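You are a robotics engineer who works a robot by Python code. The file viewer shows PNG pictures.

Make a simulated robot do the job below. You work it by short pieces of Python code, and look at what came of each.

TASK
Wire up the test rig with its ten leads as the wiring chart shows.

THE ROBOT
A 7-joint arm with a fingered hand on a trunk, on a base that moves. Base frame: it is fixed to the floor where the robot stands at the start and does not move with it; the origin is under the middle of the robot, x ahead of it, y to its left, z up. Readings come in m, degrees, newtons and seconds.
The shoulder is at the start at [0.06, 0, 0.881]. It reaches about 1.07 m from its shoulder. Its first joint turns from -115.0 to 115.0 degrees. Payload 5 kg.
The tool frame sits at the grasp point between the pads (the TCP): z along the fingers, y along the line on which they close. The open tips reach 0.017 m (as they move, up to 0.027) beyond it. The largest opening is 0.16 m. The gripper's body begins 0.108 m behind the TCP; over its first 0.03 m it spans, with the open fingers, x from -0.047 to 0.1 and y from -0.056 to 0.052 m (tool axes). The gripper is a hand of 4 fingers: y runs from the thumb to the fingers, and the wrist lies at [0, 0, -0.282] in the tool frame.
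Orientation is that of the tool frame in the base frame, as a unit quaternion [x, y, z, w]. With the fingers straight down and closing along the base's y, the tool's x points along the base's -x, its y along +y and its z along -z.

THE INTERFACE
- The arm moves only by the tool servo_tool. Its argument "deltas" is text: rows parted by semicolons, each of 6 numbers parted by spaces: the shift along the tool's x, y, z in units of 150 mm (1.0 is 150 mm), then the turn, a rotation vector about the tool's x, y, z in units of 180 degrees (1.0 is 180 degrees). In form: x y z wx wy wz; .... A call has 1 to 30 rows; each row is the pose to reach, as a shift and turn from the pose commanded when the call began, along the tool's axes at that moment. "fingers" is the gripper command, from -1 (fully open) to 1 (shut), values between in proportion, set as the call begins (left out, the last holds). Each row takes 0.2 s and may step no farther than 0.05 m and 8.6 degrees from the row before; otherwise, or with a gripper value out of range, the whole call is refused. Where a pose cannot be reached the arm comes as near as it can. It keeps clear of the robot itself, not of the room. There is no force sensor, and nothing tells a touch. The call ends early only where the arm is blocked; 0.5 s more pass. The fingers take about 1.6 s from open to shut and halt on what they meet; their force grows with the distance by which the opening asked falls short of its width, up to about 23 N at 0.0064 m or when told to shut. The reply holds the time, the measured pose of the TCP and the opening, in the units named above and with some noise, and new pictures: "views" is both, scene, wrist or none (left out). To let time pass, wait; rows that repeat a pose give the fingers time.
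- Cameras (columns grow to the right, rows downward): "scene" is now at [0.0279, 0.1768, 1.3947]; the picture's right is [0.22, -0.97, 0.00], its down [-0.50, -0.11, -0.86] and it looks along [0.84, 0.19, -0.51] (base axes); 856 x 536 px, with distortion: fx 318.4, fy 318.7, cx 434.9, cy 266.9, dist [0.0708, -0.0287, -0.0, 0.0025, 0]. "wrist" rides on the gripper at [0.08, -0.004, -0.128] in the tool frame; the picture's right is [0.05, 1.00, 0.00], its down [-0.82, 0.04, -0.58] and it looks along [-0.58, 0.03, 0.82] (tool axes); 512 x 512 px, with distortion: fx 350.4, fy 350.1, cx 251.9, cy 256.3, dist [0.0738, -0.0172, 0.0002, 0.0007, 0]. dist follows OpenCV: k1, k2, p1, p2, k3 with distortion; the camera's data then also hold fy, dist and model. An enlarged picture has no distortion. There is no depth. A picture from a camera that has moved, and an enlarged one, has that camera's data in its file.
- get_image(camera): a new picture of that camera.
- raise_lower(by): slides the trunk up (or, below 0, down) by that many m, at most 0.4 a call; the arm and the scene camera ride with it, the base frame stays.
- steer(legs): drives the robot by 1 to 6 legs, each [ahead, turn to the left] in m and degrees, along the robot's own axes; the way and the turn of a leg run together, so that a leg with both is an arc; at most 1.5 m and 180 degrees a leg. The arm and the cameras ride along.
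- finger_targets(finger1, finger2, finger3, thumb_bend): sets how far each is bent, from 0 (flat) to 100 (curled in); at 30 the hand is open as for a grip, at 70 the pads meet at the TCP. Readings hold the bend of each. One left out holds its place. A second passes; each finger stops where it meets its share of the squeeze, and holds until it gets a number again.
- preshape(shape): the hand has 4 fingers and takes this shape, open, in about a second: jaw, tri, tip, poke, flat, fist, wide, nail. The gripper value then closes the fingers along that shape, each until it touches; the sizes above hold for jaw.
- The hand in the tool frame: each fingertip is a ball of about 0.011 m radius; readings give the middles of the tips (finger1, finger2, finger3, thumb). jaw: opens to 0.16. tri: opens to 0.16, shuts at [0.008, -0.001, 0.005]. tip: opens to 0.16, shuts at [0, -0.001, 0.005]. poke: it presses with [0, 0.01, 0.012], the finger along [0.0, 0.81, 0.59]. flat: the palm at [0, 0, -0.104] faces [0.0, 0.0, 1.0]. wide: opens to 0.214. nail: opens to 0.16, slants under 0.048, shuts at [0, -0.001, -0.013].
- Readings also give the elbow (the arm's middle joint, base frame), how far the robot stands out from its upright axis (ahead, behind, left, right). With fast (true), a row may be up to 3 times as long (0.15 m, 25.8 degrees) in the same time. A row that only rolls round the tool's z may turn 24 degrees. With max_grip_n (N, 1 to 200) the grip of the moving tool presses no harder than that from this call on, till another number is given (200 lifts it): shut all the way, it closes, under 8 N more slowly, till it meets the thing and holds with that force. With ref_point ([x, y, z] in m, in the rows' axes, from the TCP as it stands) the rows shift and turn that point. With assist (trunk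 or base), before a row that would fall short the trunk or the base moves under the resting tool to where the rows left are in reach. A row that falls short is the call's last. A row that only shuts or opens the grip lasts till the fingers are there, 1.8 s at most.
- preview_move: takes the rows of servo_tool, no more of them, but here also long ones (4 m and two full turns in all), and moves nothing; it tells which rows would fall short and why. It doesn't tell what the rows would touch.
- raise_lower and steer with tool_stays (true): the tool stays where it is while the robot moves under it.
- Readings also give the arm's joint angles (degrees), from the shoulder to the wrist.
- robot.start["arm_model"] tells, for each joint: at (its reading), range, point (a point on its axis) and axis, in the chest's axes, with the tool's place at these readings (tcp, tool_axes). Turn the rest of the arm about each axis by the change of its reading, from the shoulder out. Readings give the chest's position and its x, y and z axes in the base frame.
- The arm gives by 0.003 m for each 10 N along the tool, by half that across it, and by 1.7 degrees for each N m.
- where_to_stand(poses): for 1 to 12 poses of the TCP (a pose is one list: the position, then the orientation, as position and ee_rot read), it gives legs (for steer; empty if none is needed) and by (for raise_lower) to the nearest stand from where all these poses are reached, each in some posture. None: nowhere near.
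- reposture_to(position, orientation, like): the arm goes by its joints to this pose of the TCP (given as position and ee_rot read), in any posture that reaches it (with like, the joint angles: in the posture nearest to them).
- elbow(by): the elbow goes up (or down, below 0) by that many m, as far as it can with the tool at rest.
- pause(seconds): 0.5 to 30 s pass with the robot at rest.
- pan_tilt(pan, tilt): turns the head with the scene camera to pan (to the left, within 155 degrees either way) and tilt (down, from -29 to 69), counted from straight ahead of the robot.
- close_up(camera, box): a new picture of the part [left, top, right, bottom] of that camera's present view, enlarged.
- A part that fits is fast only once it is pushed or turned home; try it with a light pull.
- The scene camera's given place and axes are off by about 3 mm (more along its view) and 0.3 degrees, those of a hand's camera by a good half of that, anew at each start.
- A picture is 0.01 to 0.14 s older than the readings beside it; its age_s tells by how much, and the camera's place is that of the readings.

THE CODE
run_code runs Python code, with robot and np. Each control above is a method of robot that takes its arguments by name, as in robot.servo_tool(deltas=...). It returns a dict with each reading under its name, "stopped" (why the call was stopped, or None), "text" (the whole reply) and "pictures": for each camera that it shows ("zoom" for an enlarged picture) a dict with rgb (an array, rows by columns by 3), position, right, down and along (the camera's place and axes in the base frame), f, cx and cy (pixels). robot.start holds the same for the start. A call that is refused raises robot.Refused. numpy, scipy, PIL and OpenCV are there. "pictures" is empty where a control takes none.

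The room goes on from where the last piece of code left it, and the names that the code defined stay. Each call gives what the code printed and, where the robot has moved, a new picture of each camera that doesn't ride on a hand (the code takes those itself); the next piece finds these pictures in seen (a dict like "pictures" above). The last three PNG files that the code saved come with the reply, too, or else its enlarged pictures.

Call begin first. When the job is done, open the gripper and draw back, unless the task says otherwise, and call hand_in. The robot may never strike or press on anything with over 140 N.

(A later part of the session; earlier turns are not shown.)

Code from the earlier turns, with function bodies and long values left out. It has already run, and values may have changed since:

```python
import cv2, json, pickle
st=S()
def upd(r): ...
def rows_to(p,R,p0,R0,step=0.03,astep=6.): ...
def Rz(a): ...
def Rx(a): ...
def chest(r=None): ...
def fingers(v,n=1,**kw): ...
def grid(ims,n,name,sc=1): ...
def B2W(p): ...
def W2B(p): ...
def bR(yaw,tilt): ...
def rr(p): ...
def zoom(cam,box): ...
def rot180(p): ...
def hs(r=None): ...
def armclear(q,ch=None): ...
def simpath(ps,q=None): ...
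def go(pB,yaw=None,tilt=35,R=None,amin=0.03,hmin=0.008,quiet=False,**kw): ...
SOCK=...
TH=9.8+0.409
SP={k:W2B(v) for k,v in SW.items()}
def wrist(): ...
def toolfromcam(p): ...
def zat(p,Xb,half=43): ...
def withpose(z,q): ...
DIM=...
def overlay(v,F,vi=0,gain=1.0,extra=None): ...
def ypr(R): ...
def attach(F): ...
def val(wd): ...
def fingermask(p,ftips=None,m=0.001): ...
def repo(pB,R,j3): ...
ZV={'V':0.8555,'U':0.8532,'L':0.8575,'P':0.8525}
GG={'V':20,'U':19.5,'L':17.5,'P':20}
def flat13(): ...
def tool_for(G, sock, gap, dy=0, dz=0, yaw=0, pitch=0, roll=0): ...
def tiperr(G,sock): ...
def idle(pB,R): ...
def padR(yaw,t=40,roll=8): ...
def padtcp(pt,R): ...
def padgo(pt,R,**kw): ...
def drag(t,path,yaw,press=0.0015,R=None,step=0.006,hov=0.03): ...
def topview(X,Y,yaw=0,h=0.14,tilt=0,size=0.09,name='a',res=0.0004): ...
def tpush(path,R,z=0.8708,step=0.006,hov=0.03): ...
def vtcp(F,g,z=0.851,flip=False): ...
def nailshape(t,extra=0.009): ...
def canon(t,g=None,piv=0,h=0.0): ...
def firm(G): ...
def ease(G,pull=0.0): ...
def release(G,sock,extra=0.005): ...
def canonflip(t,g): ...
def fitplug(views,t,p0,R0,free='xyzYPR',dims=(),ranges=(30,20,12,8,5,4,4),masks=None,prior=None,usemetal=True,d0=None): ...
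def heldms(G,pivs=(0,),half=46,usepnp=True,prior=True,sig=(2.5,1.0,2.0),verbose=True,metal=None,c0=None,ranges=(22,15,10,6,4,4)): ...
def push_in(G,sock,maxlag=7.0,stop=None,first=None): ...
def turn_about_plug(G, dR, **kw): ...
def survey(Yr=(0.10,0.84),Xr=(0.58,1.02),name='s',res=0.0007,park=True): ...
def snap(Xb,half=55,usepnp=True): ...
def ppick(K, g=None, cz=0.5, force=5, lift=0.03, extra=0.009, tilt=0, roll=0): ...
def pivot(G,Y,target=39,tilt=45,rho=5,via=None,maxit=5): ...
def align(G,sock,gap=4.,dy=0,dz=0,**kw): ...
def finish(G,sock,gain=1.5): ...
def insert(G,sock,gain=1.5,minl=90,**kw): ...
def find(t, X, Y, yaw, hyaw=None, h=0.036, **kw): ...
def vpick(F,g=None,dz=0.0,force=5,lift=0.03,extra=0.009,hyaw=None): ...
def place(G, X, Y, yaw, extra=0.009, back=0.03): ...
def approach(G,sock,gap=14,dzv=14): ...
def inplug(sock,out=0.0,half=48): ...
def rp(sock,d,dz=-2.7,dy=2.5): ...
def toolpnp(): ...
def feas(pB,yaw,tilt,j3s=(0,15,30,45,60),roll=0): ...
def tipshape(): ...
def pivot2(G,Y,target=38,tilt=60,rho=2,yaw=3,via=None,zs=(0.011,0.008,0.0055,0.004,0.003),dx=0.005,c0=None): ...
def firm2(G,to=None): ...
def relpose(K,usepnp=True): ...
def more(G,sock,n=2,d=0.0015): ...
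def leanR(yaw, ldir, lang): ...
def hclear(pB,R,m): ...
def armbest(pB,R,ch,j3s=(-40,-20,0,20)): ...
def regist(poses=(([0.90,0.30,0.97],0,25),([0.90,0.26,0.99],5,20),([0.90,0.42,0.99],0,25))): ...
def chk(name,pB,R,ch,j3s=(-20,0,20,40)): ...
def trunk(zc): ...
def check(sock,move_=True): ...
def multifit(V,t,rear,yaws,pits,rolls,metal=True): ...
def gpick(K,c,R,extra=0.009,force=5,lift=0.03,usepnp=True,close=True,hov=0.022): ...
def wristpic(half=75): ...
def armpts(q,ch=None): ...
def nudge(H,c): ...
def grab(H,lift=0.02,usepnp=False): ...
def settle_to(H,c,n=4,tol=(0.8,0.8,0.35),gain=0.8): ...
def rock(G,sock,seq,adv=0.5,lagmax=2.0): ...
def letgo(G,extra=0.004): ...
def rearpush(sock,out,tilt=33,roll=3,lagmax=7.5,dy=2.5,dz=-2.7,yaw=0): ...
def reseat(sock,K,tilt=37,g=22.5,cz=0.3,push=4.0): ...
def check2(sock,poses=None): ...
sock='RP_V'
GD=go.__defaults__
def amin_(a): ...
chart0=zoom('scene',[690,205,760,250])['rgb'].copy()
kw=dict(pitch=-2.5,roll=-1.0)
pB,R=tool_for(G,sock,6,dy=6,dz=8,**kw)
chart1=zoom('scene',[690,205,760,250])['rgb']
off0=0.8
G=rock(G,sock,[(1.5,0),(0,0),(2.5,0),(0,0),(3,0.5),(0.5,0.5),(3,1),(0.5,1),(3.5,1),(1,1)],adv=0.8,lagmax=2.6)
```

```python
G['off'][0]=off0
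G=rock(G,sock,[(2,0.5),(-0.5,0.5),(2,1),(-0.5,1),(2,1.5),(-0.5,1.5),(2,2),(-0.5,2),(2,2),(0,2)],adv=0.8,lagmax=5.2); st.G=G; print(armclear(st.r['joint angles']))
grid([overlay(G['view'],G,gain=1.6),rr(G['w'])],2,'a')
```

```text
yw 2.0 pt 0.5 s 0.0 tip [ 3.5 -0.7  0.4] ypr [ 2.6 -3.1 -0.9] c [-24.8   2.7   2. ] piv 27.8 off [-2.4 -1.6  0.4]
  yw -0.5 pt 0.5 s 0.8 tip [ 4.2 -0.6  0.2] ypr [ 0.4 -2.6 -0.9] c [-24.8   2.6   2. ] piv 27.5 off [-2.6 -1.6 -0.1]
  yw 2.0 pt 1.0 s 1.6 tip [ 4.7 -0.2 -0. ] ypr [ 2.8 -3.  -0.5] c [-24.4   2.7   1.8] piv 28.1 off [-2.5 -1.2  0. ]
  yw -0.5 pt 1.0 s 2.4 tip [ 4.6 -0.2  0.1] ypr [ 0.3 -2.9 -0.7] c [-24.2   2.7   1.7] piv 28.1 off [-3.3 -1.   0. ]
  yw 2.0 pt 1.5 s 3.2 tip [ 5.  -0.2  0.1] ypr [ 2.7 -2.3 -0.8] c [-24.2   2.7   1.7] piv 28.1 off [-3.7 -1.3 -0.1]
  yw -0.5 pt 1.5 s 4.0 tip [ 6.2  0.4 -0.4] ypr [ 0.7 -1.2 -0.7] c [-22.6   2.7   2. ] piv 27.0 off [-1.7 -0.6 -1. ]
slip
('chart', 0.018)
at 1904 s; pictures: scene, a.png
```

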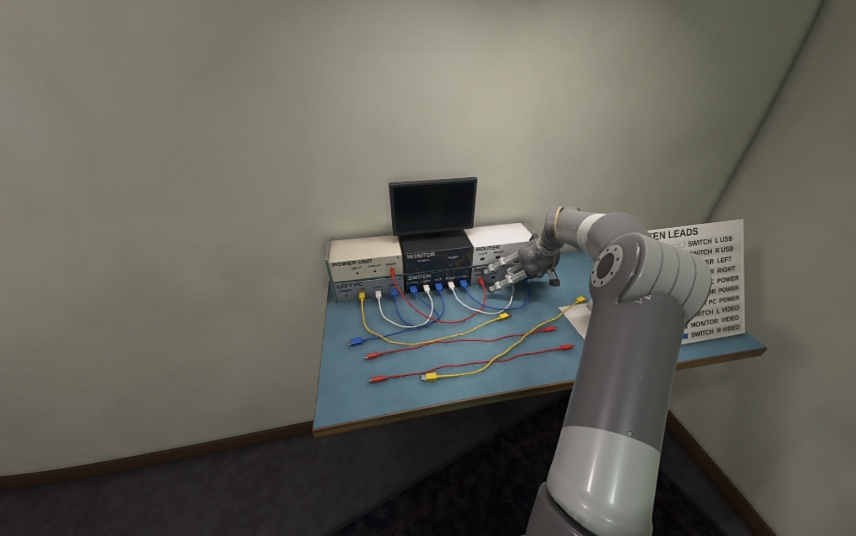

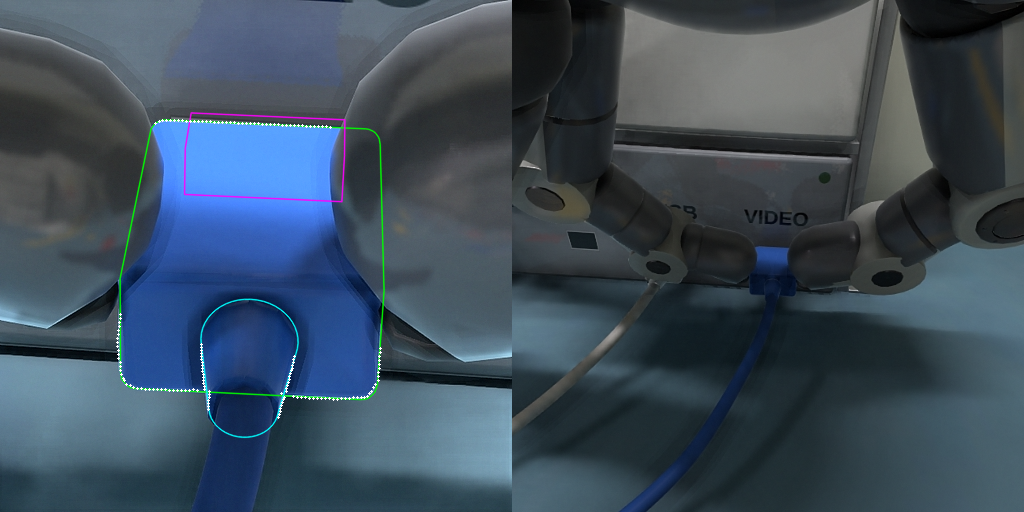

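```python
def plugx(sock,q,out):
    t=SOCK[sock][0]; z=rot180(withpose(zat(q,SP[sock]-[0.010,0,0],43),q))
    try: K=fitplug([z],t,B2W(SP[sock]-[out/1000,0,0]),Rz(TH),free='x',ranges=(14,10,6,4),masks=[fingermask(z,m=0.0003)],usemetal=False); return -(W2B(K['p'])-SP[sock])[0]*1000,K['inl'],np.clip(z['rgb']*1.5,0,255).astype(np.uint8)
    except Exception as e: return np.nan,0,np.clip(z['rgb']*1.5,0,255).astype(np.uint8)
def rearpush2(sock,out,tilt=33,w=0.005,dz=-3.7,dy=2.4,lagmax=6.0,yaw=0,roll=0,come=(2,0,18),stepmm=1.5):
    t=SOCK[sock][0]; L=DIM[t]['L']; Rr=bR(yaw,tilt)@Rx(roll); d=L+out+7.5
    go(rp(sock,d+come[0],dz=dz+come[2],dy=dy+come[1]),R=Rr,step=0.008,hmin=-0.03,quiet=True); fingers(val(0.013),max_grip_n=200); flat13()
    q,n,t0,_=toolpnp(); b=(t0-W2B(st.cp))*0.8
    go(rp(sock,d,dz,dy)-b,step=0.005,hmin=-0.03,quiet=True); q,n,t0,_=toolpnp(); e=t0-rp(sock,d,dz,dy); b=b+np.clip(e,-0.0015,0.0015)*0.6
    go(rp(sock,d,dz,dy)-b,step=0.005,hmin=-0.03,quiet=True); fingers(val(w),2,max_grip_n=200); ims=[]
    q,n,t0,_=toolpnp(); o0=(SP[sock][0]-t0[0])*1000-d; print('  start',np.round((t0-SP[sock])*1000,1),st.r['gripper_width'])
    while True:
        d-=stepmm; go(rp(sock,d,dz,dy)-b,step=0.002,hmin=-0.03,quiet=True); q,n,t_,_=toolpnp(); a=(SP[sock][0]-t_[0])*1000; lag=a-d-o0
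        ox,inl,im=plugx(sock,q,out); f_=np.array(st.r['fingertips']); ims.append(im)
        if inl>8: out=ox
        print('  cmd %.1f tool'%d,np.round((t_-SP[sock])*1000,1),'lag %.1f'%lag,'out %.1f (%d)'%(ox,inl),'gap %.1f'%((f_[1,1]-f_[3,1])*1000),n)
        if lag>lagmax or a<L+0.5: break
    go(rp(sock,a+2-o0,dz,dy)-b,step=0.003,hmin=-0.03,quiet=True); fingers(val(0.016),2,max_grip_n=200)
    go(rp(sock,a+3,dz=dz+come[2]+2,dy=dy+come[1]),step=0.006,hmin=-0.03,quiet=True); return ims
ease(G); fingers(val(0.024),max_grip_n=200); flat13(); pp=W2B(st.cp); go(pp+[-0.004,0.002,0.018],0,20,step=0.005,hmin=-0.03)
K=inplug(sock,3.5,52); i0=overlay(K['view'],K,gain=1.6); out=-(W2B(K['p'])-SP[sock])[0]*1000
if K['inl']>100 and out<6:
    ims=rearpush2(sock,out,tilt=22,come=(0,0,18)); grid([i0]+ims[-5:],3,'a')
else: grid([i0,rr(K['w'])],2,'a')
```

```text
at [0.9633 0.192  0.8969] q [  39.   46.   22.   64.  -26.   63. -130.] arm ('chart', 0.03) err [-0.7 -0.3  1. ]
V front [0.9912 0.1878 0.874 ] yaw,pitchup,roll [ 0.4 -0.6 -1.6] med 0.39 inl 209/242
RP_V front vs face mm [-2.1  0.9 -0.7]
  start [-35.4   2.8  -4.6] 0.0048
  cmd 35.1 tool [-35.4   3.1  -3.7] lag 1.5 out nan (0) gap 28.5 0
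  cmd 33.6 tool [-32.9   2.9  -3. ] lag 0.6 out 10.0 (22) gap 28.5 0
  cmd 32.1 tool [-30.2   3.3  -3.5] lag -0.7 out 9.7 (19) gap 28.5 0
  cmd 30.6 tool [-30.2   3.4  -4.5] lag 0.9 out 10.4 (27) gap 28.5 0
  cmd 29.1 tool [-30.5   1.9  -4.1] lag 2.7 out 11.1 (18) gap 28.5 0
  cmd 27.6 tool [-28.2   3.6  -5.1] lag 1.8 out 11.5 (20) gap 28.5 0
  cmd 26.1 tool [-27.5   3.8  -5.1] lag 2.6 out 13.5 (16) gap 28.5 0
at 1946 s; pictures: scene, a.png
```

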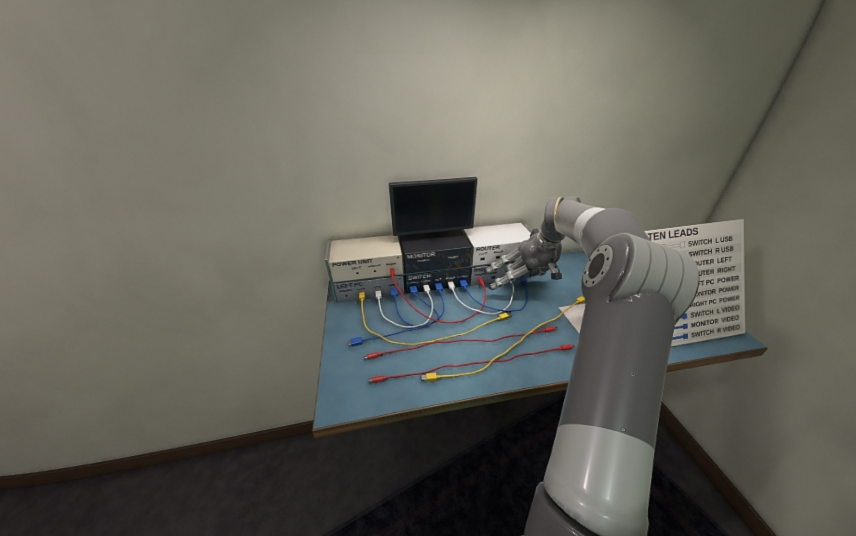

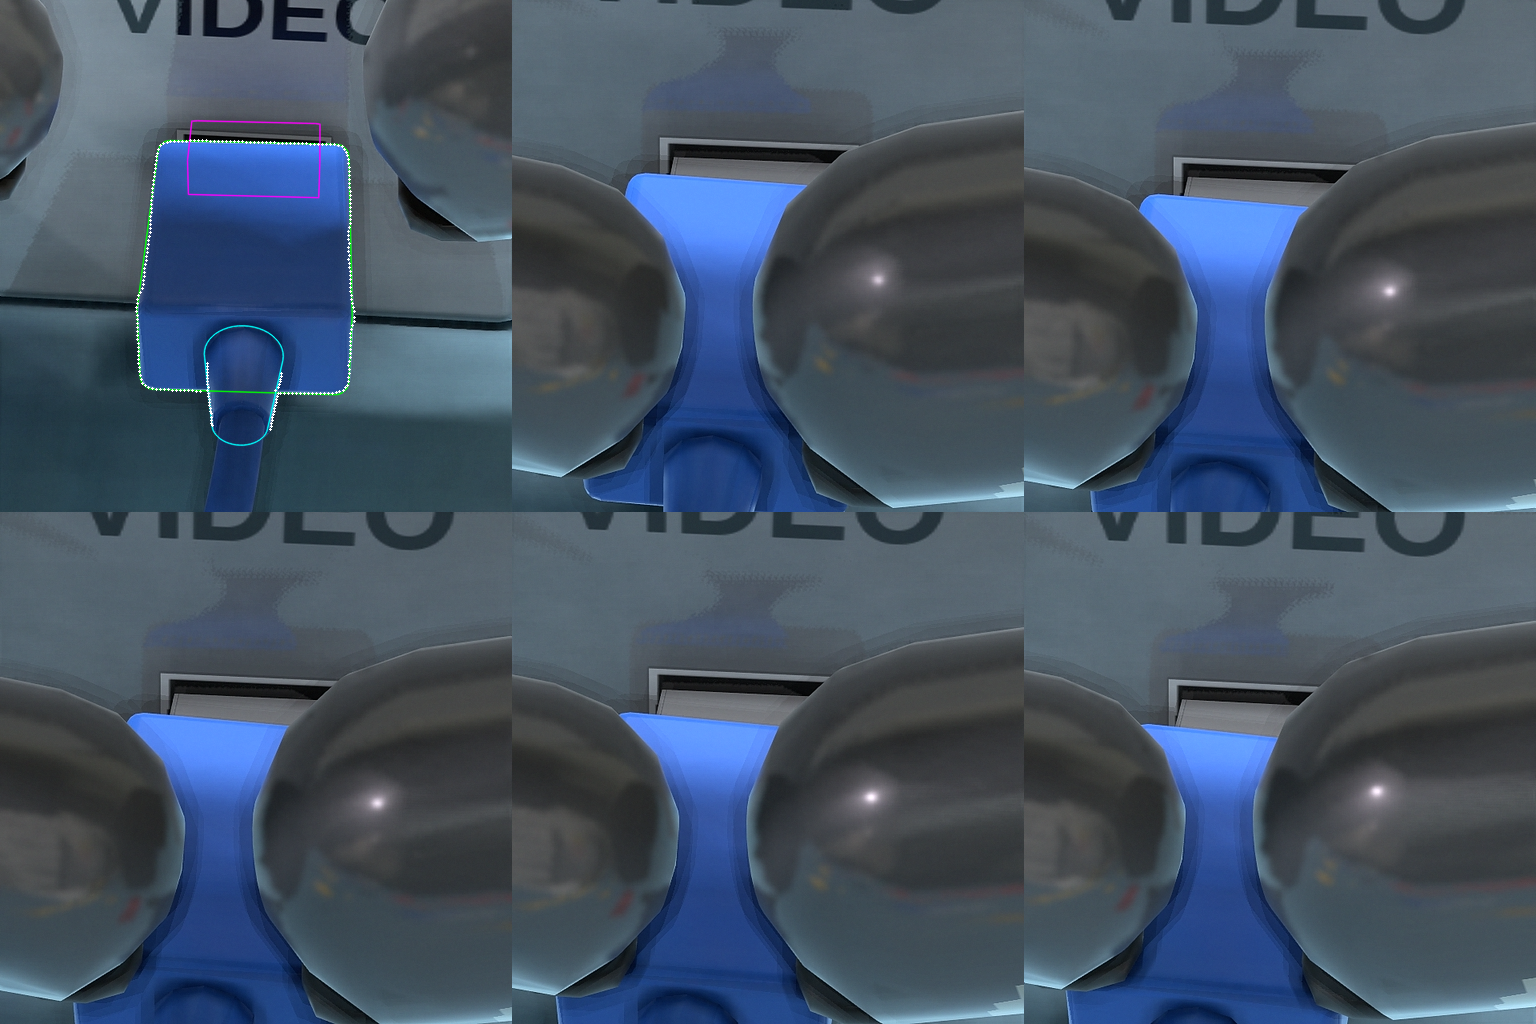

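```python
fingers(val(0.04),max_grip_n=200); Xc=SP[sock]-[0.02,0,0.004]; V=[]
for pB,yw,tl in (([0.955,0.195,0.91],0,15),([0.94,0.215,0.92],-15,12)):
    go(pB,yw,tl,quiet=True,hmin=-0.001); V.append(snap(Xc,52))
K=multifit(V,'V',SP[sock]-[0.032,0,0.008],(0,),(10,20),(0,),metal=False); print('tip',tiperr(K,sock))
grid([overlay(v,K,i,1.6) for i,v in enumerate(V)]+[rr(V[1]['raw'])],3,'a')
```

```text
Traceback (most recent call last):
  File "code200", line 3, in <module>
    go(pB,yw,tl,quiet=True,hmin=-0.001); V.append(snap(Xc,52))
    ~~^^^^^^^^^^^^^^^^^^^^^^^^^^^^^^^^^
  File "code28", line 15, in go
    raise RuntimeError(f'path refused: ikerr {e:.3f} arm {a} hand {h} q {q.round(0)}')
RuntimeError: path refused: ikerr 0.000 arm ('chart', 0.062) hand ('rig', -0.014) q [  32.   43.   15.   61.  -31.   77. -115.]
at 1949 s; pictures: scene, 3139_zoom.png
```

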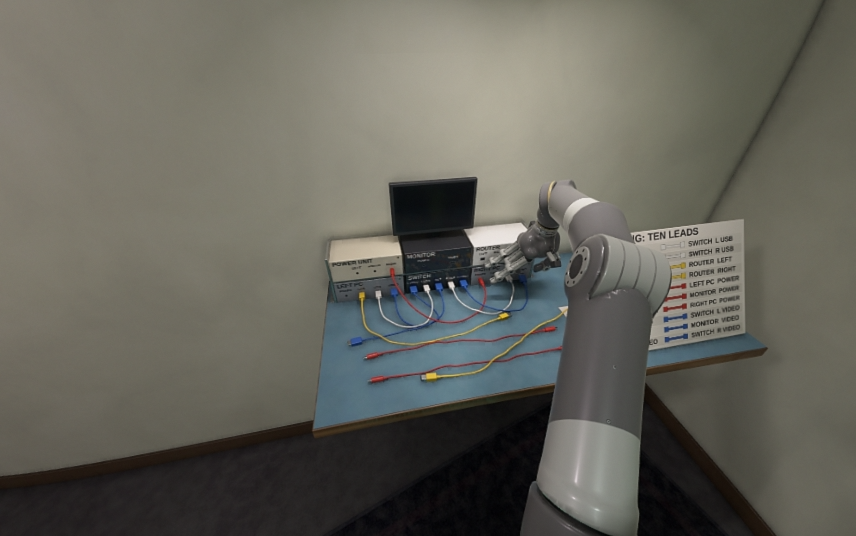

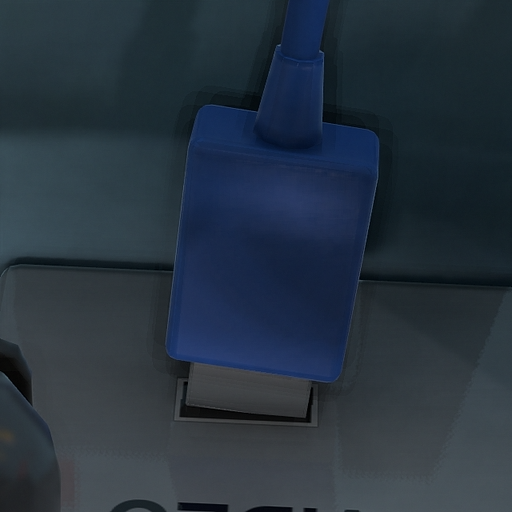

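```python
go([0.94,0.175,0.93],18,5,quiet=True,hmin=-0.001); V.append(snap(Xc,52))
go([0.93,0.225,0.93],-3,8,quiet=True,hmin=-0.001); V.append(snap(Xc,52))
K=multifit(V,'V',SP[sock]-[0.032,0,0.010],(0,-5),(15,25),(0,),metal=False); print('tip',tiperr(K,sock))
grid([overlay(v,K,i,1.6) for i,v in enumerate(V)],3,'a')
```

```text
V front [0.9875 0.1883 0.8716] yaw,pitchup,roll [-4.6 10.   5.1] med 0.63 inl 365/441
rear [0.961  0.1904 0.8669]
tip [ 3.0094  0.6784 -1.548 ]
at 1952 s; pictures: scene, a.png
```

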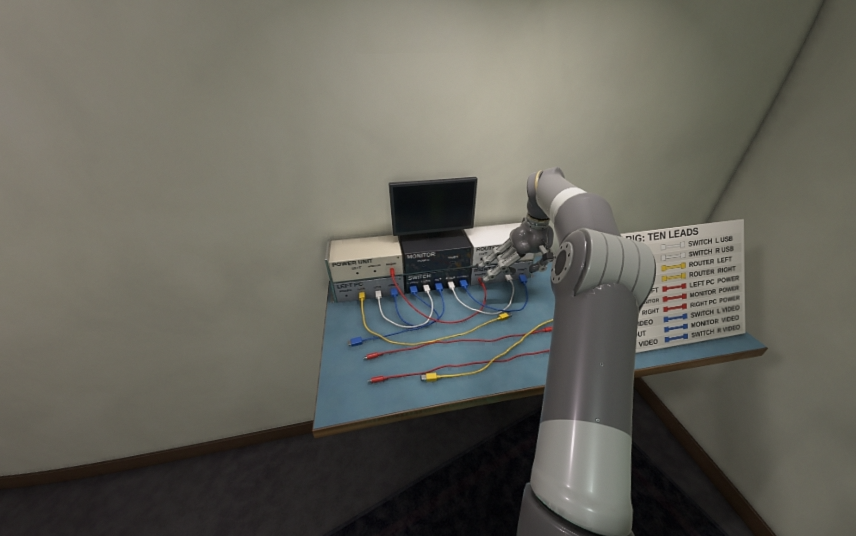

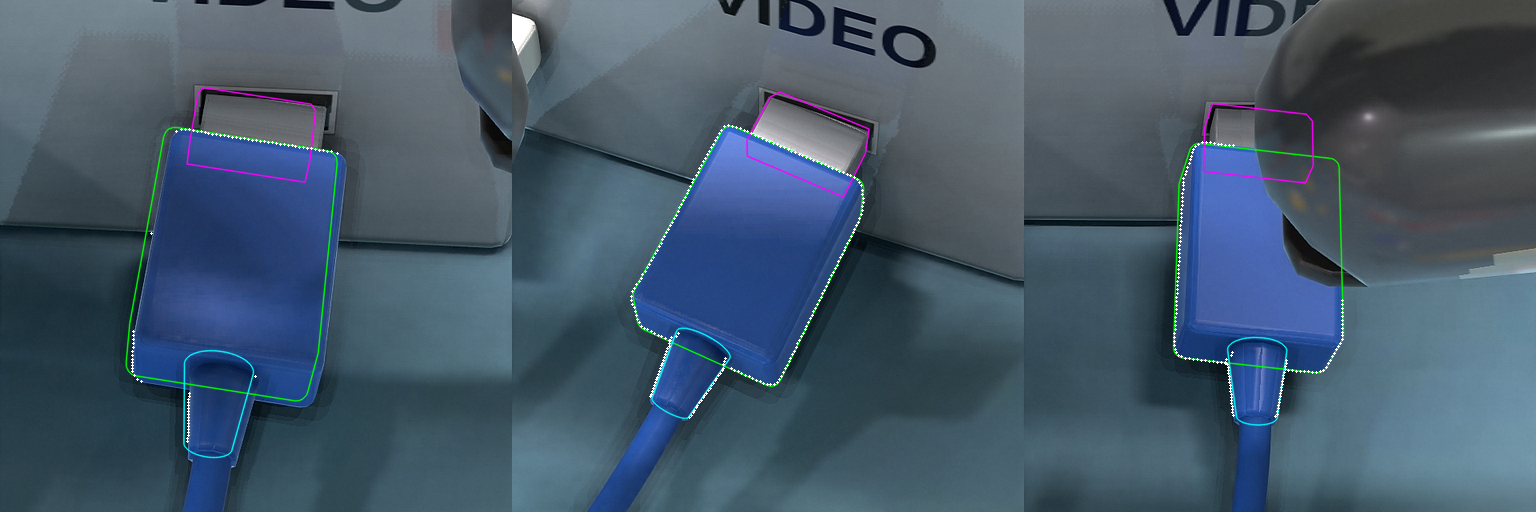

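```python
R=bR(-1,24); p=W2B(K['p']+K['R']@np.array([-23.5,2.3,0.3])/1000); print(p,idle(p,R))
fingers(val(0.031),max_grip_n=200); flat13()
go(p+[-0.003,0.003,0.025],R=R,step=0.008,hmin=-0.03); go(p+[-0.001,0,0.009],step=0.004,hmin=-0.03)
H=attach(K); H['piv']=14; H=heldms(H,half=56,prior=False,sig=(2.5,2.5,2.5),metal=False,ranges=(30,22,15,10,6,4,4))
H=nudge(H,(-23.5,2.3,3.0)); H=settle_to(H,(-23.5,2.3,0.2),n=3,tol=(1,0.9,0.6)); print(armclear(st.r['joint angles']))
grid([overlay(H['view'],H,gain=1.6),rr(H['w'])],2,'a')
```

```text
[0.9645 0.1924 0.868 ] finger3 to face -6.0 mm, finger1 over bench 8.5 mm
at [0.9619 0.1973 0.8924] q [  41.   43.   23.   71.  -22.   54. -126.] arm ('chart', 0.02) err [ 0.4  1.9 -0.6]
at [0.963  0.1907 0.8756] q [  42.   45.   23.   71.  -21.   53. -127.] arm ('chart', 0.02) err [-0.6 -1.7 -1.4]
ypr [-5.6 13.7  4.3] inl 249/253 c [-22.1   1.4   8.4] piv 10.4 side -4.8 roll -3.0 off [-0.1 -2.2 -1.2] pnp 1
ypr [-5.6 13.1  4.2] inl 292/308 c [-23.3   2.3   2.4] piv 11.0 side -5.2 roll -3.0 off [ 0.4 -1.5 -1.8] pnp 0
ypr [-5.6 13.1  4.2] inl 293/309 c [-23.2   2.3   1.5] piv 10.9 side -5.0 roll -3.1 off [-0.4 -0.8  0.2] pnp 0
ypr [-5.7 13.1  4.3] inl 295/310 c [-23.6   2.8   0.4] piv 10.9 side -4.9 roll -3.0 off [ 0.5 -0.7  0.2] pnp 0
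('chart', 0.022)
at 1962 s; pictures: scene, a.png
```

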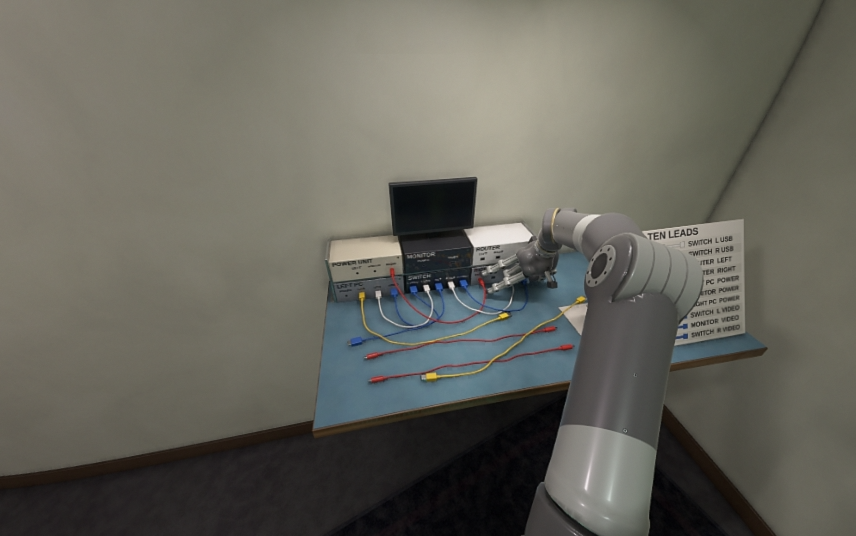

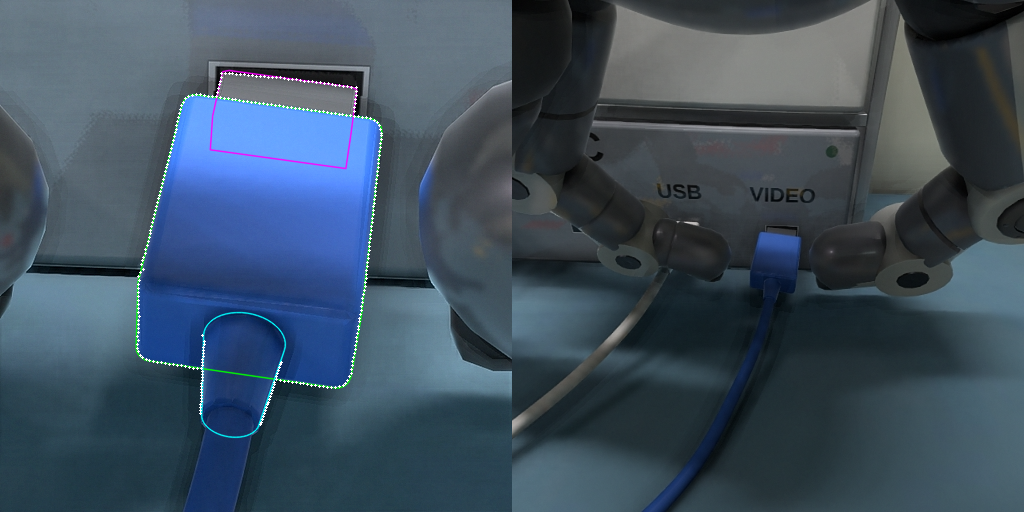

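```python
fingers(1,3,max_grip_n=5); hs()
G=heldms(H,half=52,sig=(1.2,1.2,1.2),ranges=(22,15,10,6,4,4)); print(tiperr(G,sock)); ims=[overlay(G['view'],G,gain=1.6)]
p=W2B(st.cp)
for dz,dx,dy in((0.003,0.0,-0.0012),(0.006,0.0,-0.002)):
    go(p+[dx,dy,dz],step=0.001,hmin=-0.03,quiet=True); G=heldms(G,(0,5,10),half=52,sig=(1.2,1.2,1.2)); print(tiperr(G,sock)); ims.append(overlay(G['view'],G,gain=1.6))
st.G=G; grid(ims,3,'a')
```

```text
w 0.0084 bend [17.0, 73.0, 1.0, 56.0] [[0.0305, 0.1071, -0.002], [-0.0003, 0.0128, -0.011], [-0.0297, 0.1229, -0.0138], [0.0001, -0.0212, -0.0134]]
ypr [ 2.7 13.4 11.9] inl 40/45 c [-22.2   0.6   1.6] piv 10.9 side 1.9 roll -11.6 off [0.1 4.6 1.8] pnp 0
[ 1.2452 12.7134  1.3779]
ypr [ 10.6 -48.4   9.5] inl 5/5 c [-22.2   0.3   1.8] piv 73.1 side 6.4 roll -1.9 off [-1.3  4.1 -0.6] pnp 0
[-11.7819  13.4601 -28.2124]
ypr [ 18.4 -29.7  19.4] inl 37/40 c [-21.7   2.5   4.9] piv 55.0 side 15.3 roll -10.1 off [-1.5  2.8 -1. ] pnp 0
[ -8.1271  14.576  -21.0445]
at 1968 s; pictures: scene, a.png
```

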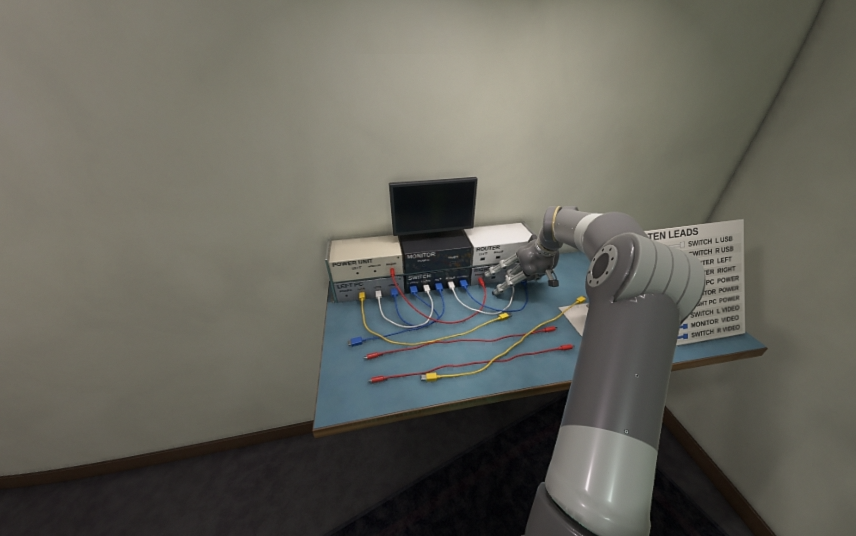

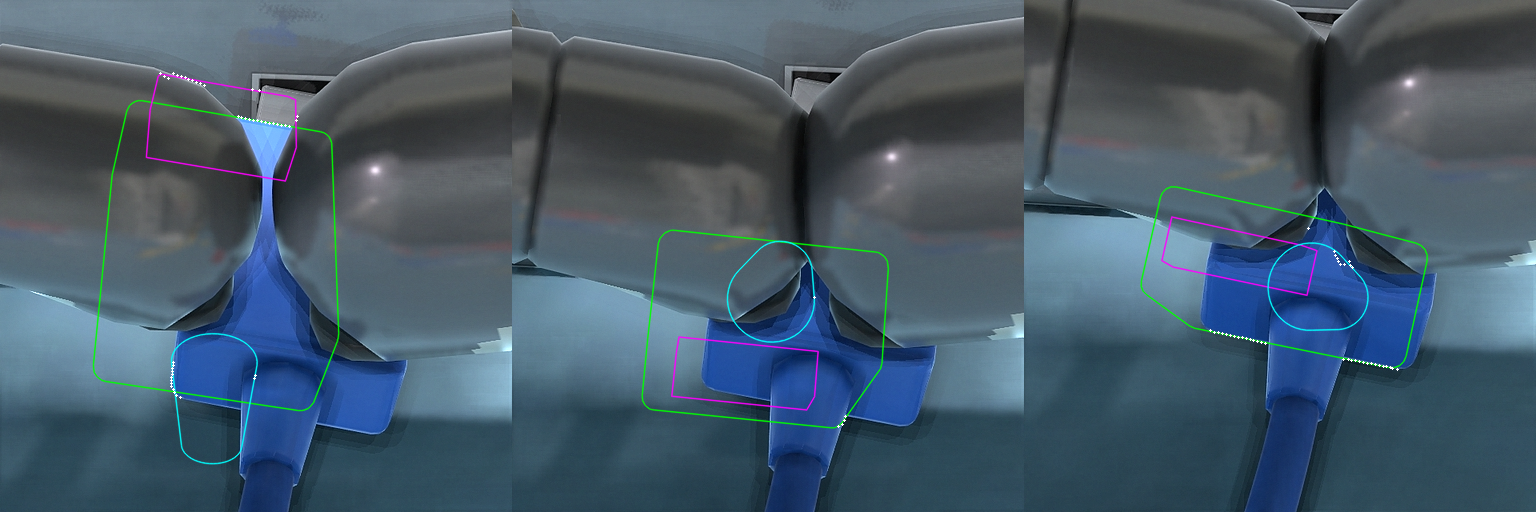

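```python
p=W2B(st.cp); go(p+[-0.006,0.002,0.012],step=0.004,hmin=-0.03,quiet=True); fingers(val(0.04),max_grip_n=200); flat13()
Xc=SP[sock]-[0.02,0,0.008]; V=[]
for pB,yw,tl in (([0.95,0.192,0.905],2,15),([0.94,0.175,0.92],18,5)):
    go(pB,yw,tl,quiet=True,hmin=-0.005); V.append(snap(Xc,52,usepnp=False))
K=multifit(V,'V',SP[sock]-[0.033,-0.003,0.013],(-5,),(15,25),(5,),metal=True); print('tip',tiperr(K,sock),'boot',W2B(K['p']-K['R'][:,0]*0.033))
grid([overlay(v,K,i,1.6) for i,v in enumerate(V)]+[rr(V[0]['raw'])],3,'a')
```

```text
V front [0.986  0.1892 0.8729] yaw,pitchup,roll [-6.8 23.   6.9] med 0.60 inl 381/555
rear [0.9613 0.1921 0.8624]
tip [0.8679 1.2662 1.7622] boot [0.9558 0.1927 0.86  ]
at 1974 s; pictures: scene, a.png
```

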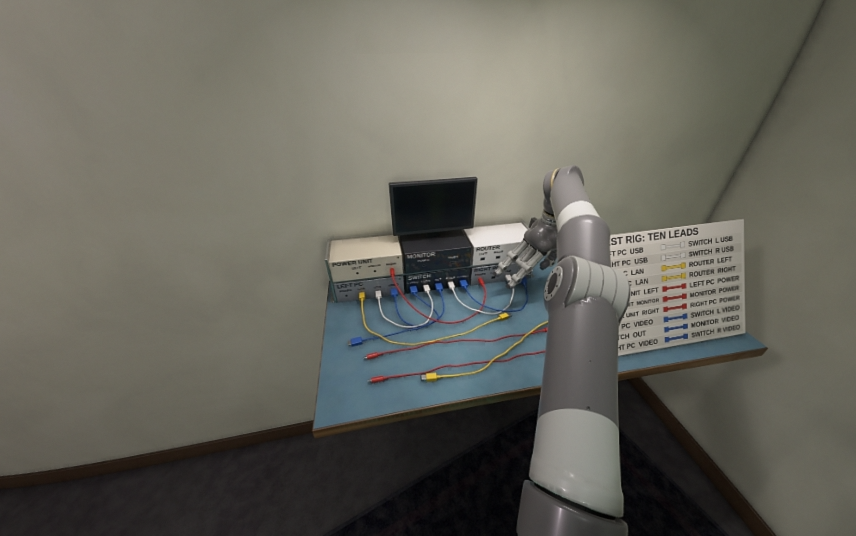

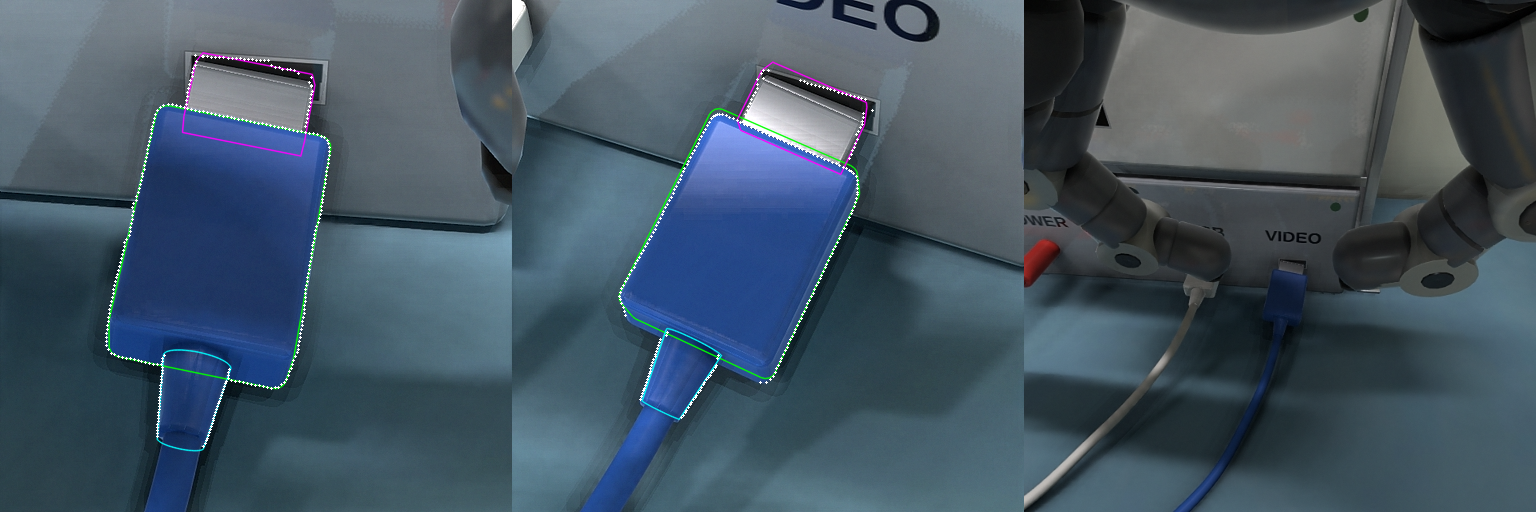

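```python
print(DIM, GG, ZV, SOCK)
w=wrist(); grid([rr(w)],1,'a')
```

```text
{'V': {'L': 27, 'W': 20.0, 'H': 11, 'ML': 9.0, 'MW': 14, 'MH': 4.6}, 'U': {'L': 26, 'W': 16.0, 'H': 8.9, 'ML': 9.0, 'MW': 11.9, 'MH': 4.7}, 'L': {'L': 24, 'W': 14.95, 'H': 13, 'ML': 13, 'MW': 11.6, 'MH': 8.1, 'C': 2.1, 'CZ': 2.0, 'CY': 0.3}, 'P': {'L': 27.3, 'W': 12, 'H': 12, 'ML': 9.0, 'MW': 5.45, 'MH': 5.45}} {'V': 20, 'U': 19.5, 'L': 18, 'P': 20} {'V': 0.8555, 'U': 0.8558, 'L': 0.858, 'P': 0.8525} {'PU_L': ('P', 0.717, 1), 'PU_M': ('P', 0.667, 1), 'PU_R': ('P', 0.617, 1), 'M_P': ('P', 0.522, 1), 'M_V': ('V', 0.432, 1), 'R_L': ('L', 0.336, 1), 'R_R': ('L', 0.286, 1), 'L_P': ('P', 0.76, 0), 'L_L': ('L', 0.713, 0), 'L_U': ('U', 0.665, 0), 'L_V': ('V', 0.618, 0), 'S_LV': ('V', 0.557, 0), 'S_LU': ('U', 0.517, 0), 'S_O': ('V', 0.477, 0), 'S_RU': ('U', 0.437, 0), 'S_RV': ('V', 0.397, 0), 'RP_P': ('P', 0.338, 0), 'RP_L': ('L', 0.292, 0), 'RP_U': ('U', 0.244, 0), 'RP_V': ('V', 0.197, 0)}
(views, t, p0, R0, free='xyzYPR', dims=(), ranges=(30, 20, 12, 8, 5, 4, 4), masks=None, prior=None, usemetal=True, d0=None)
at 1974 s; pictures: a.png
```

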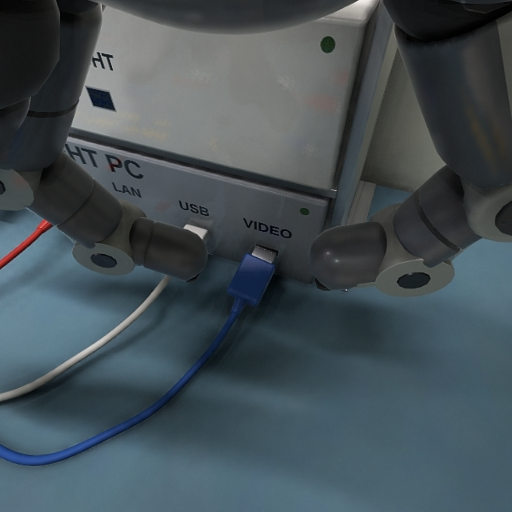

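```python
print(W2B(K['p']),ypr(K['R']),st.r['joint angles'],W2B(st.cp),W2B(chest()[0]))
```

```text
[0.986  0.1892 0.8729] [-6.8 23.   6.9] [32.2, 58.0, 16.3, 34.2, -42.4, 102.8, -163.2] [0.94  0.175 0.92 ] [0.1987 0.5034 0.9977]
at 1974 s; pictures: none, as the robot has not moved
```

```python
hs()
for tl in (15,22,28):
    print(tl, idle([0.955,0.195,0.8585],bR(-3,tl)))
fingers(val(0.022),max_grip_n=200); flat13(); hs()
go([0.945,0.195,0.895],-3,20,hmin=-0.01)
print(idle([0.955,0.195,0.8585],bR(-3,20)))
go([0.953,0.195,0.876],hmin=-0.03,step=0.006)
z=snap([0.962,0.192,0.862],60); grid([overlay(z,K,gain=1.4),rr(z['raw'])],2,'a')
```

```text
w 0.1468 bend [0.0, 64.0, 0.0, 50.0] [[0.0305, 0.1263, -0.0151], [-0.0003, 0.0297, -0.0107], [-0.0303, 0.1261, -0.0164], [-0.0004, -0.0335, -0.0147]]
15 finger3 to face -3.7 mm, finger1 over bench 4.0 mm
22 finger3 to face -0.7 mm, finger1 over bench -0.1 mm
28 finger3 to face 2.2 mm, finger1 over bench -3.7 mm
w 0.1381 bend [0.0, 70.0, 0.0, 55.0] [[0.0304, 0.1265, -0.0164], [0.0, 0.0216, -0.0112], [-0.0305, 0.1264, -0.0155], [-0.0007, -0.0243, -0.0136]]
at [0.9458 0.1965 0.895 ] q [  41.   43.   23.   70.  -26.   60. -124.] arm ('chart', 0.025) err [0.8 1.5 0. ]
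finger3 to face -2.1 mm, finger1 over bench 2.3 mm
at [0.9541 0.1963 0.8748] q [  40.   45.   23.   69.  -26.   58. -123.] arm ('chart', 0.028) err [ 1.1  1.3 -1.2]
at 1980 s; pictures: scene, a.png
```

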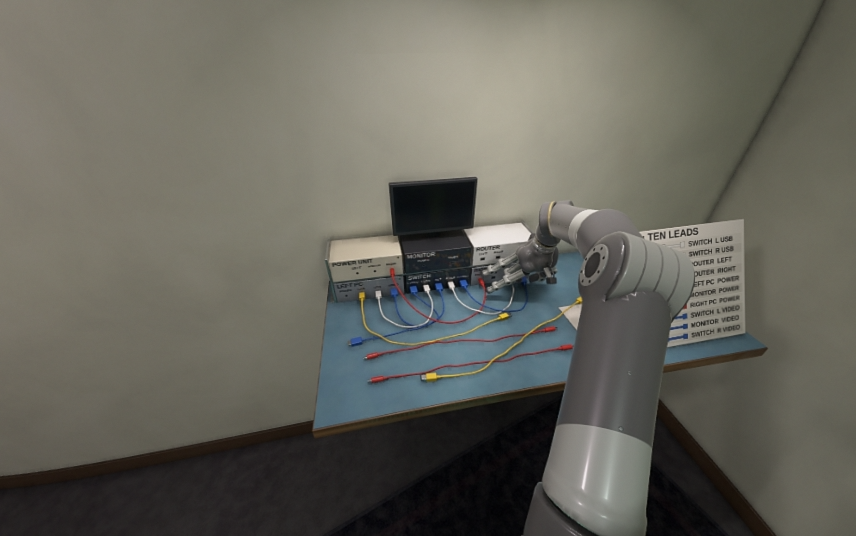

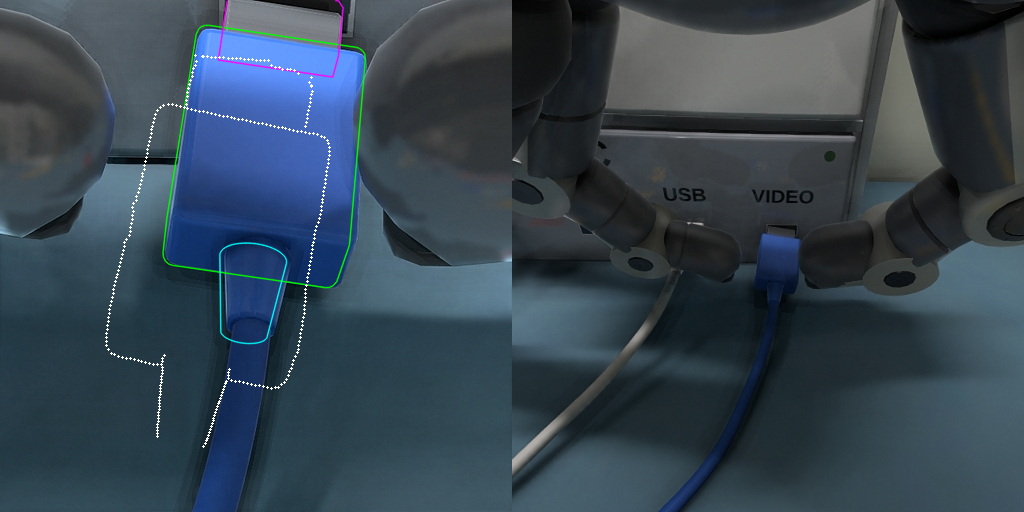

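```python
R=bR(3,15)@Rx(-8)
def idlepos(p,R):
    f_=np.array(st.r['fingertips']); return [np.round(np.array(p)+W2B(R@f_[i]),4) for i in range(4)]
p=np.array([0.951,0.1945,0.8575]); print(idlepos(p,R))
go([0.949,0.1945,0.872],R=R,hmin=-0.03,step=0.005)
go([0.949,0.1940,0.8605],hmin=-0.03,step=0.004)
z=snap([0.957,0.192,0.860],60); z2=dict(K); z2['C']=[]; grid([overlay(z,z2,gain=1.4),rr(z['raw'])],2,'a'); print(W2B(toolfromcam(z['raw'])[0]))
```

```text
[array([0.9065, 0.3153, 0.8823]), array([0.9463, 0.2141, 0.8711]), array([0.9634, 0.32  , 0.8996]), array([0.9504, 0.1685, 0.8674])]
at [0.95   0.1945 0.8716] q [  42.   53.   26.   55.  -28.   78. -141.] arm ('chart', 0.003) err [ 1.  -0.  -0.4]
Traceback (most recent call last):
  File "code210", line 6, in <module>
    go([0.949,0.1940,0.8605],hmin=-0.03,step=0.004)
    ~~^^^^^^^^^^^^^^^^^^^^^^^^^^^^^^^^^^^^^^^^^^^^^
  File "code28", line 15, in go
    raise RuntimeError(f'path refused: ikerr {e:.3f} arm {a} hand {h} q {q.round(0)}')
RuntimeError: path refused: ikerr 0.000 arm ('chart', 0.002) hand ('table', -0.01) q [  42.   53.   26.   56.  -28.   77. -141.]
at 1981 s; pictures: scene
```

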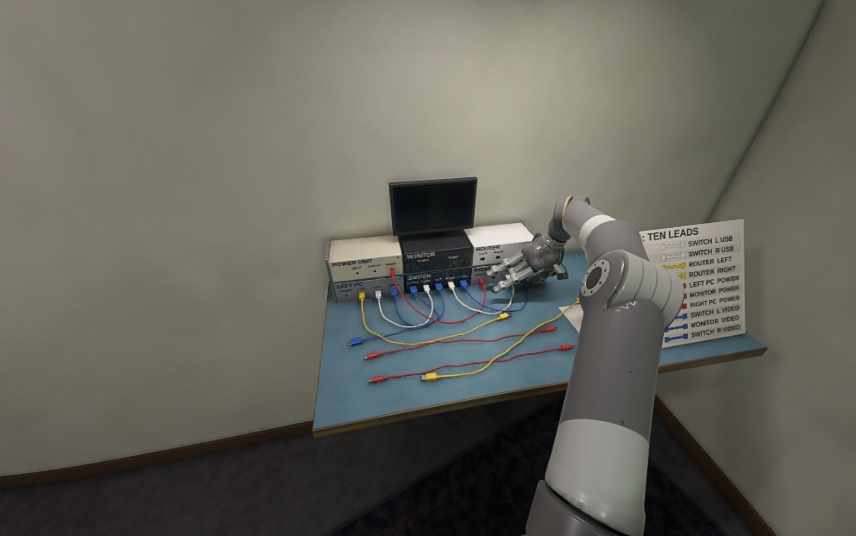

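```python
amin_(0.0)
go([0.949,0.1945,0.880],R=bR(3,12)@Rx(-2),hmin=-0.03,step=0.005)
amin_(0.009)
for yw,tl,ro in ((3,12,-2),(10,10,-2),(14,10,0),(20,10,0),(10,5,-4),(14,18,0)):
    R=bR(yw,tl)@Rx(ro)
    print((yw,tl,ro),idlepos([0.949,0.194,0.8575],R)[0::2])
    for p in ([0.949,0.194,0.8575],[0.88,0.205,0.8575]):
        try:
            q,e,a,h=simpath(rows_to(B2W(p),R,st.cp,st.cR,0.01,3)); print('    ',a,q.round(0))
        except Exception as ex: print(ex)
```

```text
at [0.9484 0.1955 0.8797] q [  37.   51.   22.   55.  -33.   78. -137.] arm ('chart', 0.037) err [-0.6  1.  -0.3]
(3, 12, -2) [array([0.9084, 0.3179, 0.8715]), array([0.9674, 0.3212, 0.8847])]
     ('chart', 0.029) [  38.   52.   22.   57.  -32.   76. -135.]
     ('chart', -0.001) [  44.   41.   24.   77.  -27.   65. -133.]
(10, 10, -2) [array([0.8941, 0.3121, 0.8727]), array([0.9526, 0.3226, 0.8838])]
     ('chart', 0.03) [  37.   54.   22.   52.  -35.   82. -145.]
     ('chart', 0.002) [  44.   43.   25.   74.  -30.   70. -141.]
(14, 10, 0) [array([0.8866, 0.3088, 0.8684]), array([0.9442, 0.3234, 0.8795])]
     ('chart', 0.034) [  37.   53.   23.   53.  -36.   80. -147.]
     ('chart', 0.005) [  44.   42.   25.   75.  -31.   69. -143.]
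(20, 10, 0) [array([0.8749, 0.3017, 0.8684]), array([0.9307, 0.3222, 0.8795])]
     ('chart', 0.03) [  37.   54.   24.   52.  -36.   82. -154.]
     ('chart', 0.002) [  45.   43.   26.   74.  -32.   70. -150.]
(10, 5, -4) [array([0.8953, 0.3115, 0.8799]), array([0.9546, 0.3221, 0.8858])]
     ('chart', 0.034) [  33.   60.   19.   39.  -40.   96. -151.]
     ('chart', 0.012) [  41.   46.   23.   66.  -34.   81. -144.]
(14, 18, 0) [array([0.8854, 0.3085, 0.8637]), array([0.941 , 0.3226, 0.883 ])]
     ('chart', 0.01) [  43.   49.   27.   64.  -28.   66. -144.]
     ('chart', -0.008) [  51.   40.   30.   82.  -24.   57. -143.]
at 1982 s; pictures: scene
```

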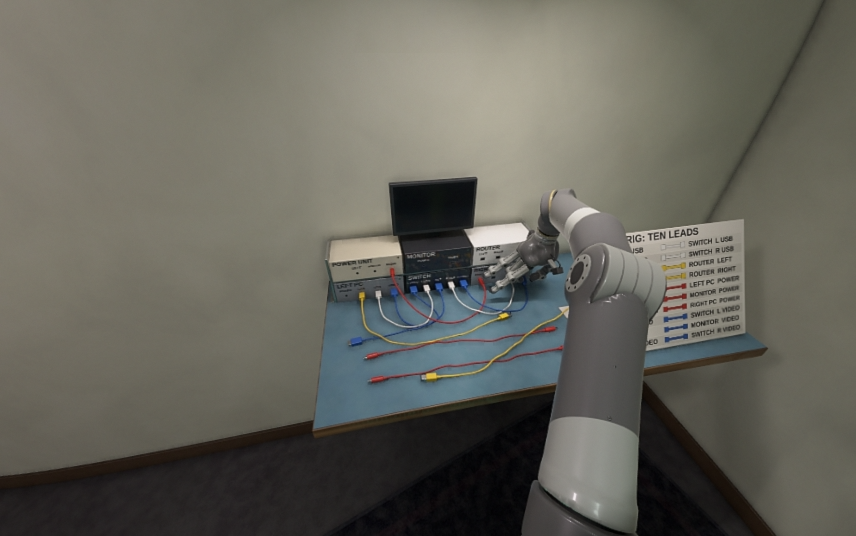

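```python
R=bR(12,7)@Rx(-3.5); print(idlepos([0.951,0.194,0.858],R))
go([0.950,0.195,0.872],R=R,hmin=-0.03,step=0.005)
go([0.950,0.195,0.8605],hmin=-0.03,step=0.004)
z=snap([0.957,0.192,0.860],60); z2=dict(K); z2['C']=[]; grid([overlay(z,z2,gain=1.4),rr(z['raw'])],2,'a'); print(W2B(toolfromcam(z['raw'])[0]))
```

```text
[array([0.8926, 0.3096, 0.8782]), array([0.9452, 0.2141, 0.8704]), array([0.9512, 0.3223, 0.8862]), array([0.9555, 0.1693, 0.8701])]
at [0.9503 0.1944 0.8715] q [  34.   58.   20.   42.  -38.   93. -152.] arm ('chart', 0.035) err [ 0.3 -0.6 -0.5]
at [0.9513 0.1942 0.8597] q [  34.   59.   20.   43.  -38.   91. -151.] arm ('chart', 0.031) err [ 1.3 -0.8 -0.8]
[0.9515 0.1947 0.8587]
at 1985 s; pictures: scene, a.png
```

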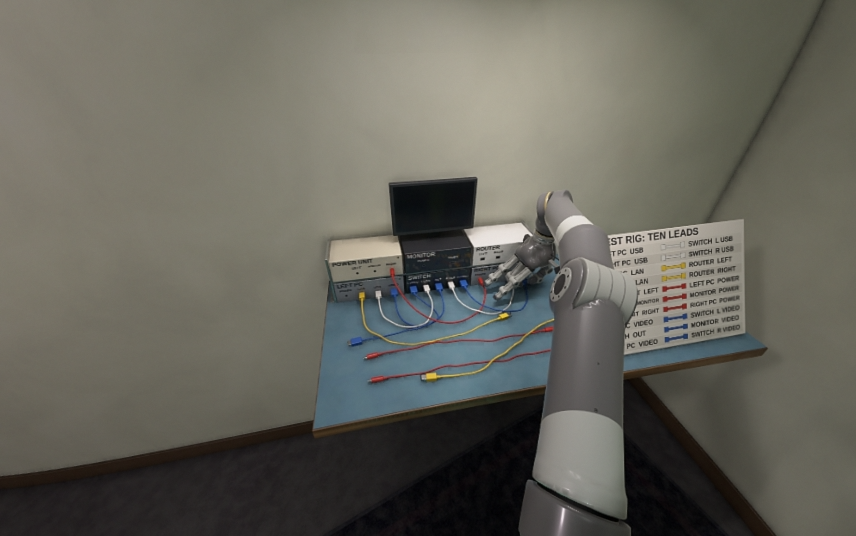

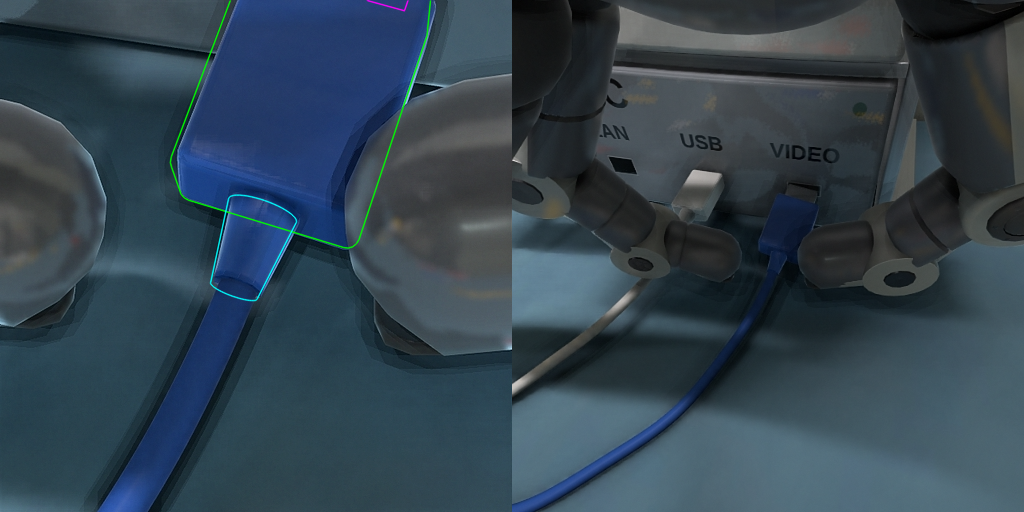

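```python
go([0.950,0.1945,0.8585],hmin=-0.03,step=0.004,quiet=True)
fingers(1,3,max_grip_n=5); hs()
z=snap([0.957,0.192,0.860],60); ims=[np.clip(z['rgb']*1.4,0,255).astype(np.uint8)]
go([0.935,0.1955,0.860],hmin=-0.03,step=0.004)
z=snap([0.95,0.192,0.860],80); ims+=[np.clip(z['rgb']*1.4,0,255).astype(np.uint8),rr(z['raw'])]; grid(ims,3,'a')
```

```text
w 0.0052 bend [16.0, 73.0, 15.0, 59.0] [[0.0298, 0.1094, -0.0034], [0.0001, 0.013, -0.0111], [-0.03, 0.1106, -0.0037], [0.0001, -0.0183, -0.0123]]
at [0.9361 0.1964 0.8597] q [  36.   55.   21.   50.  -37.   87. -149.] arm ('chart', 0.027) err [ 1.1  0.9 -0.3]
at 1989 s; pictures: scene, a.png
```

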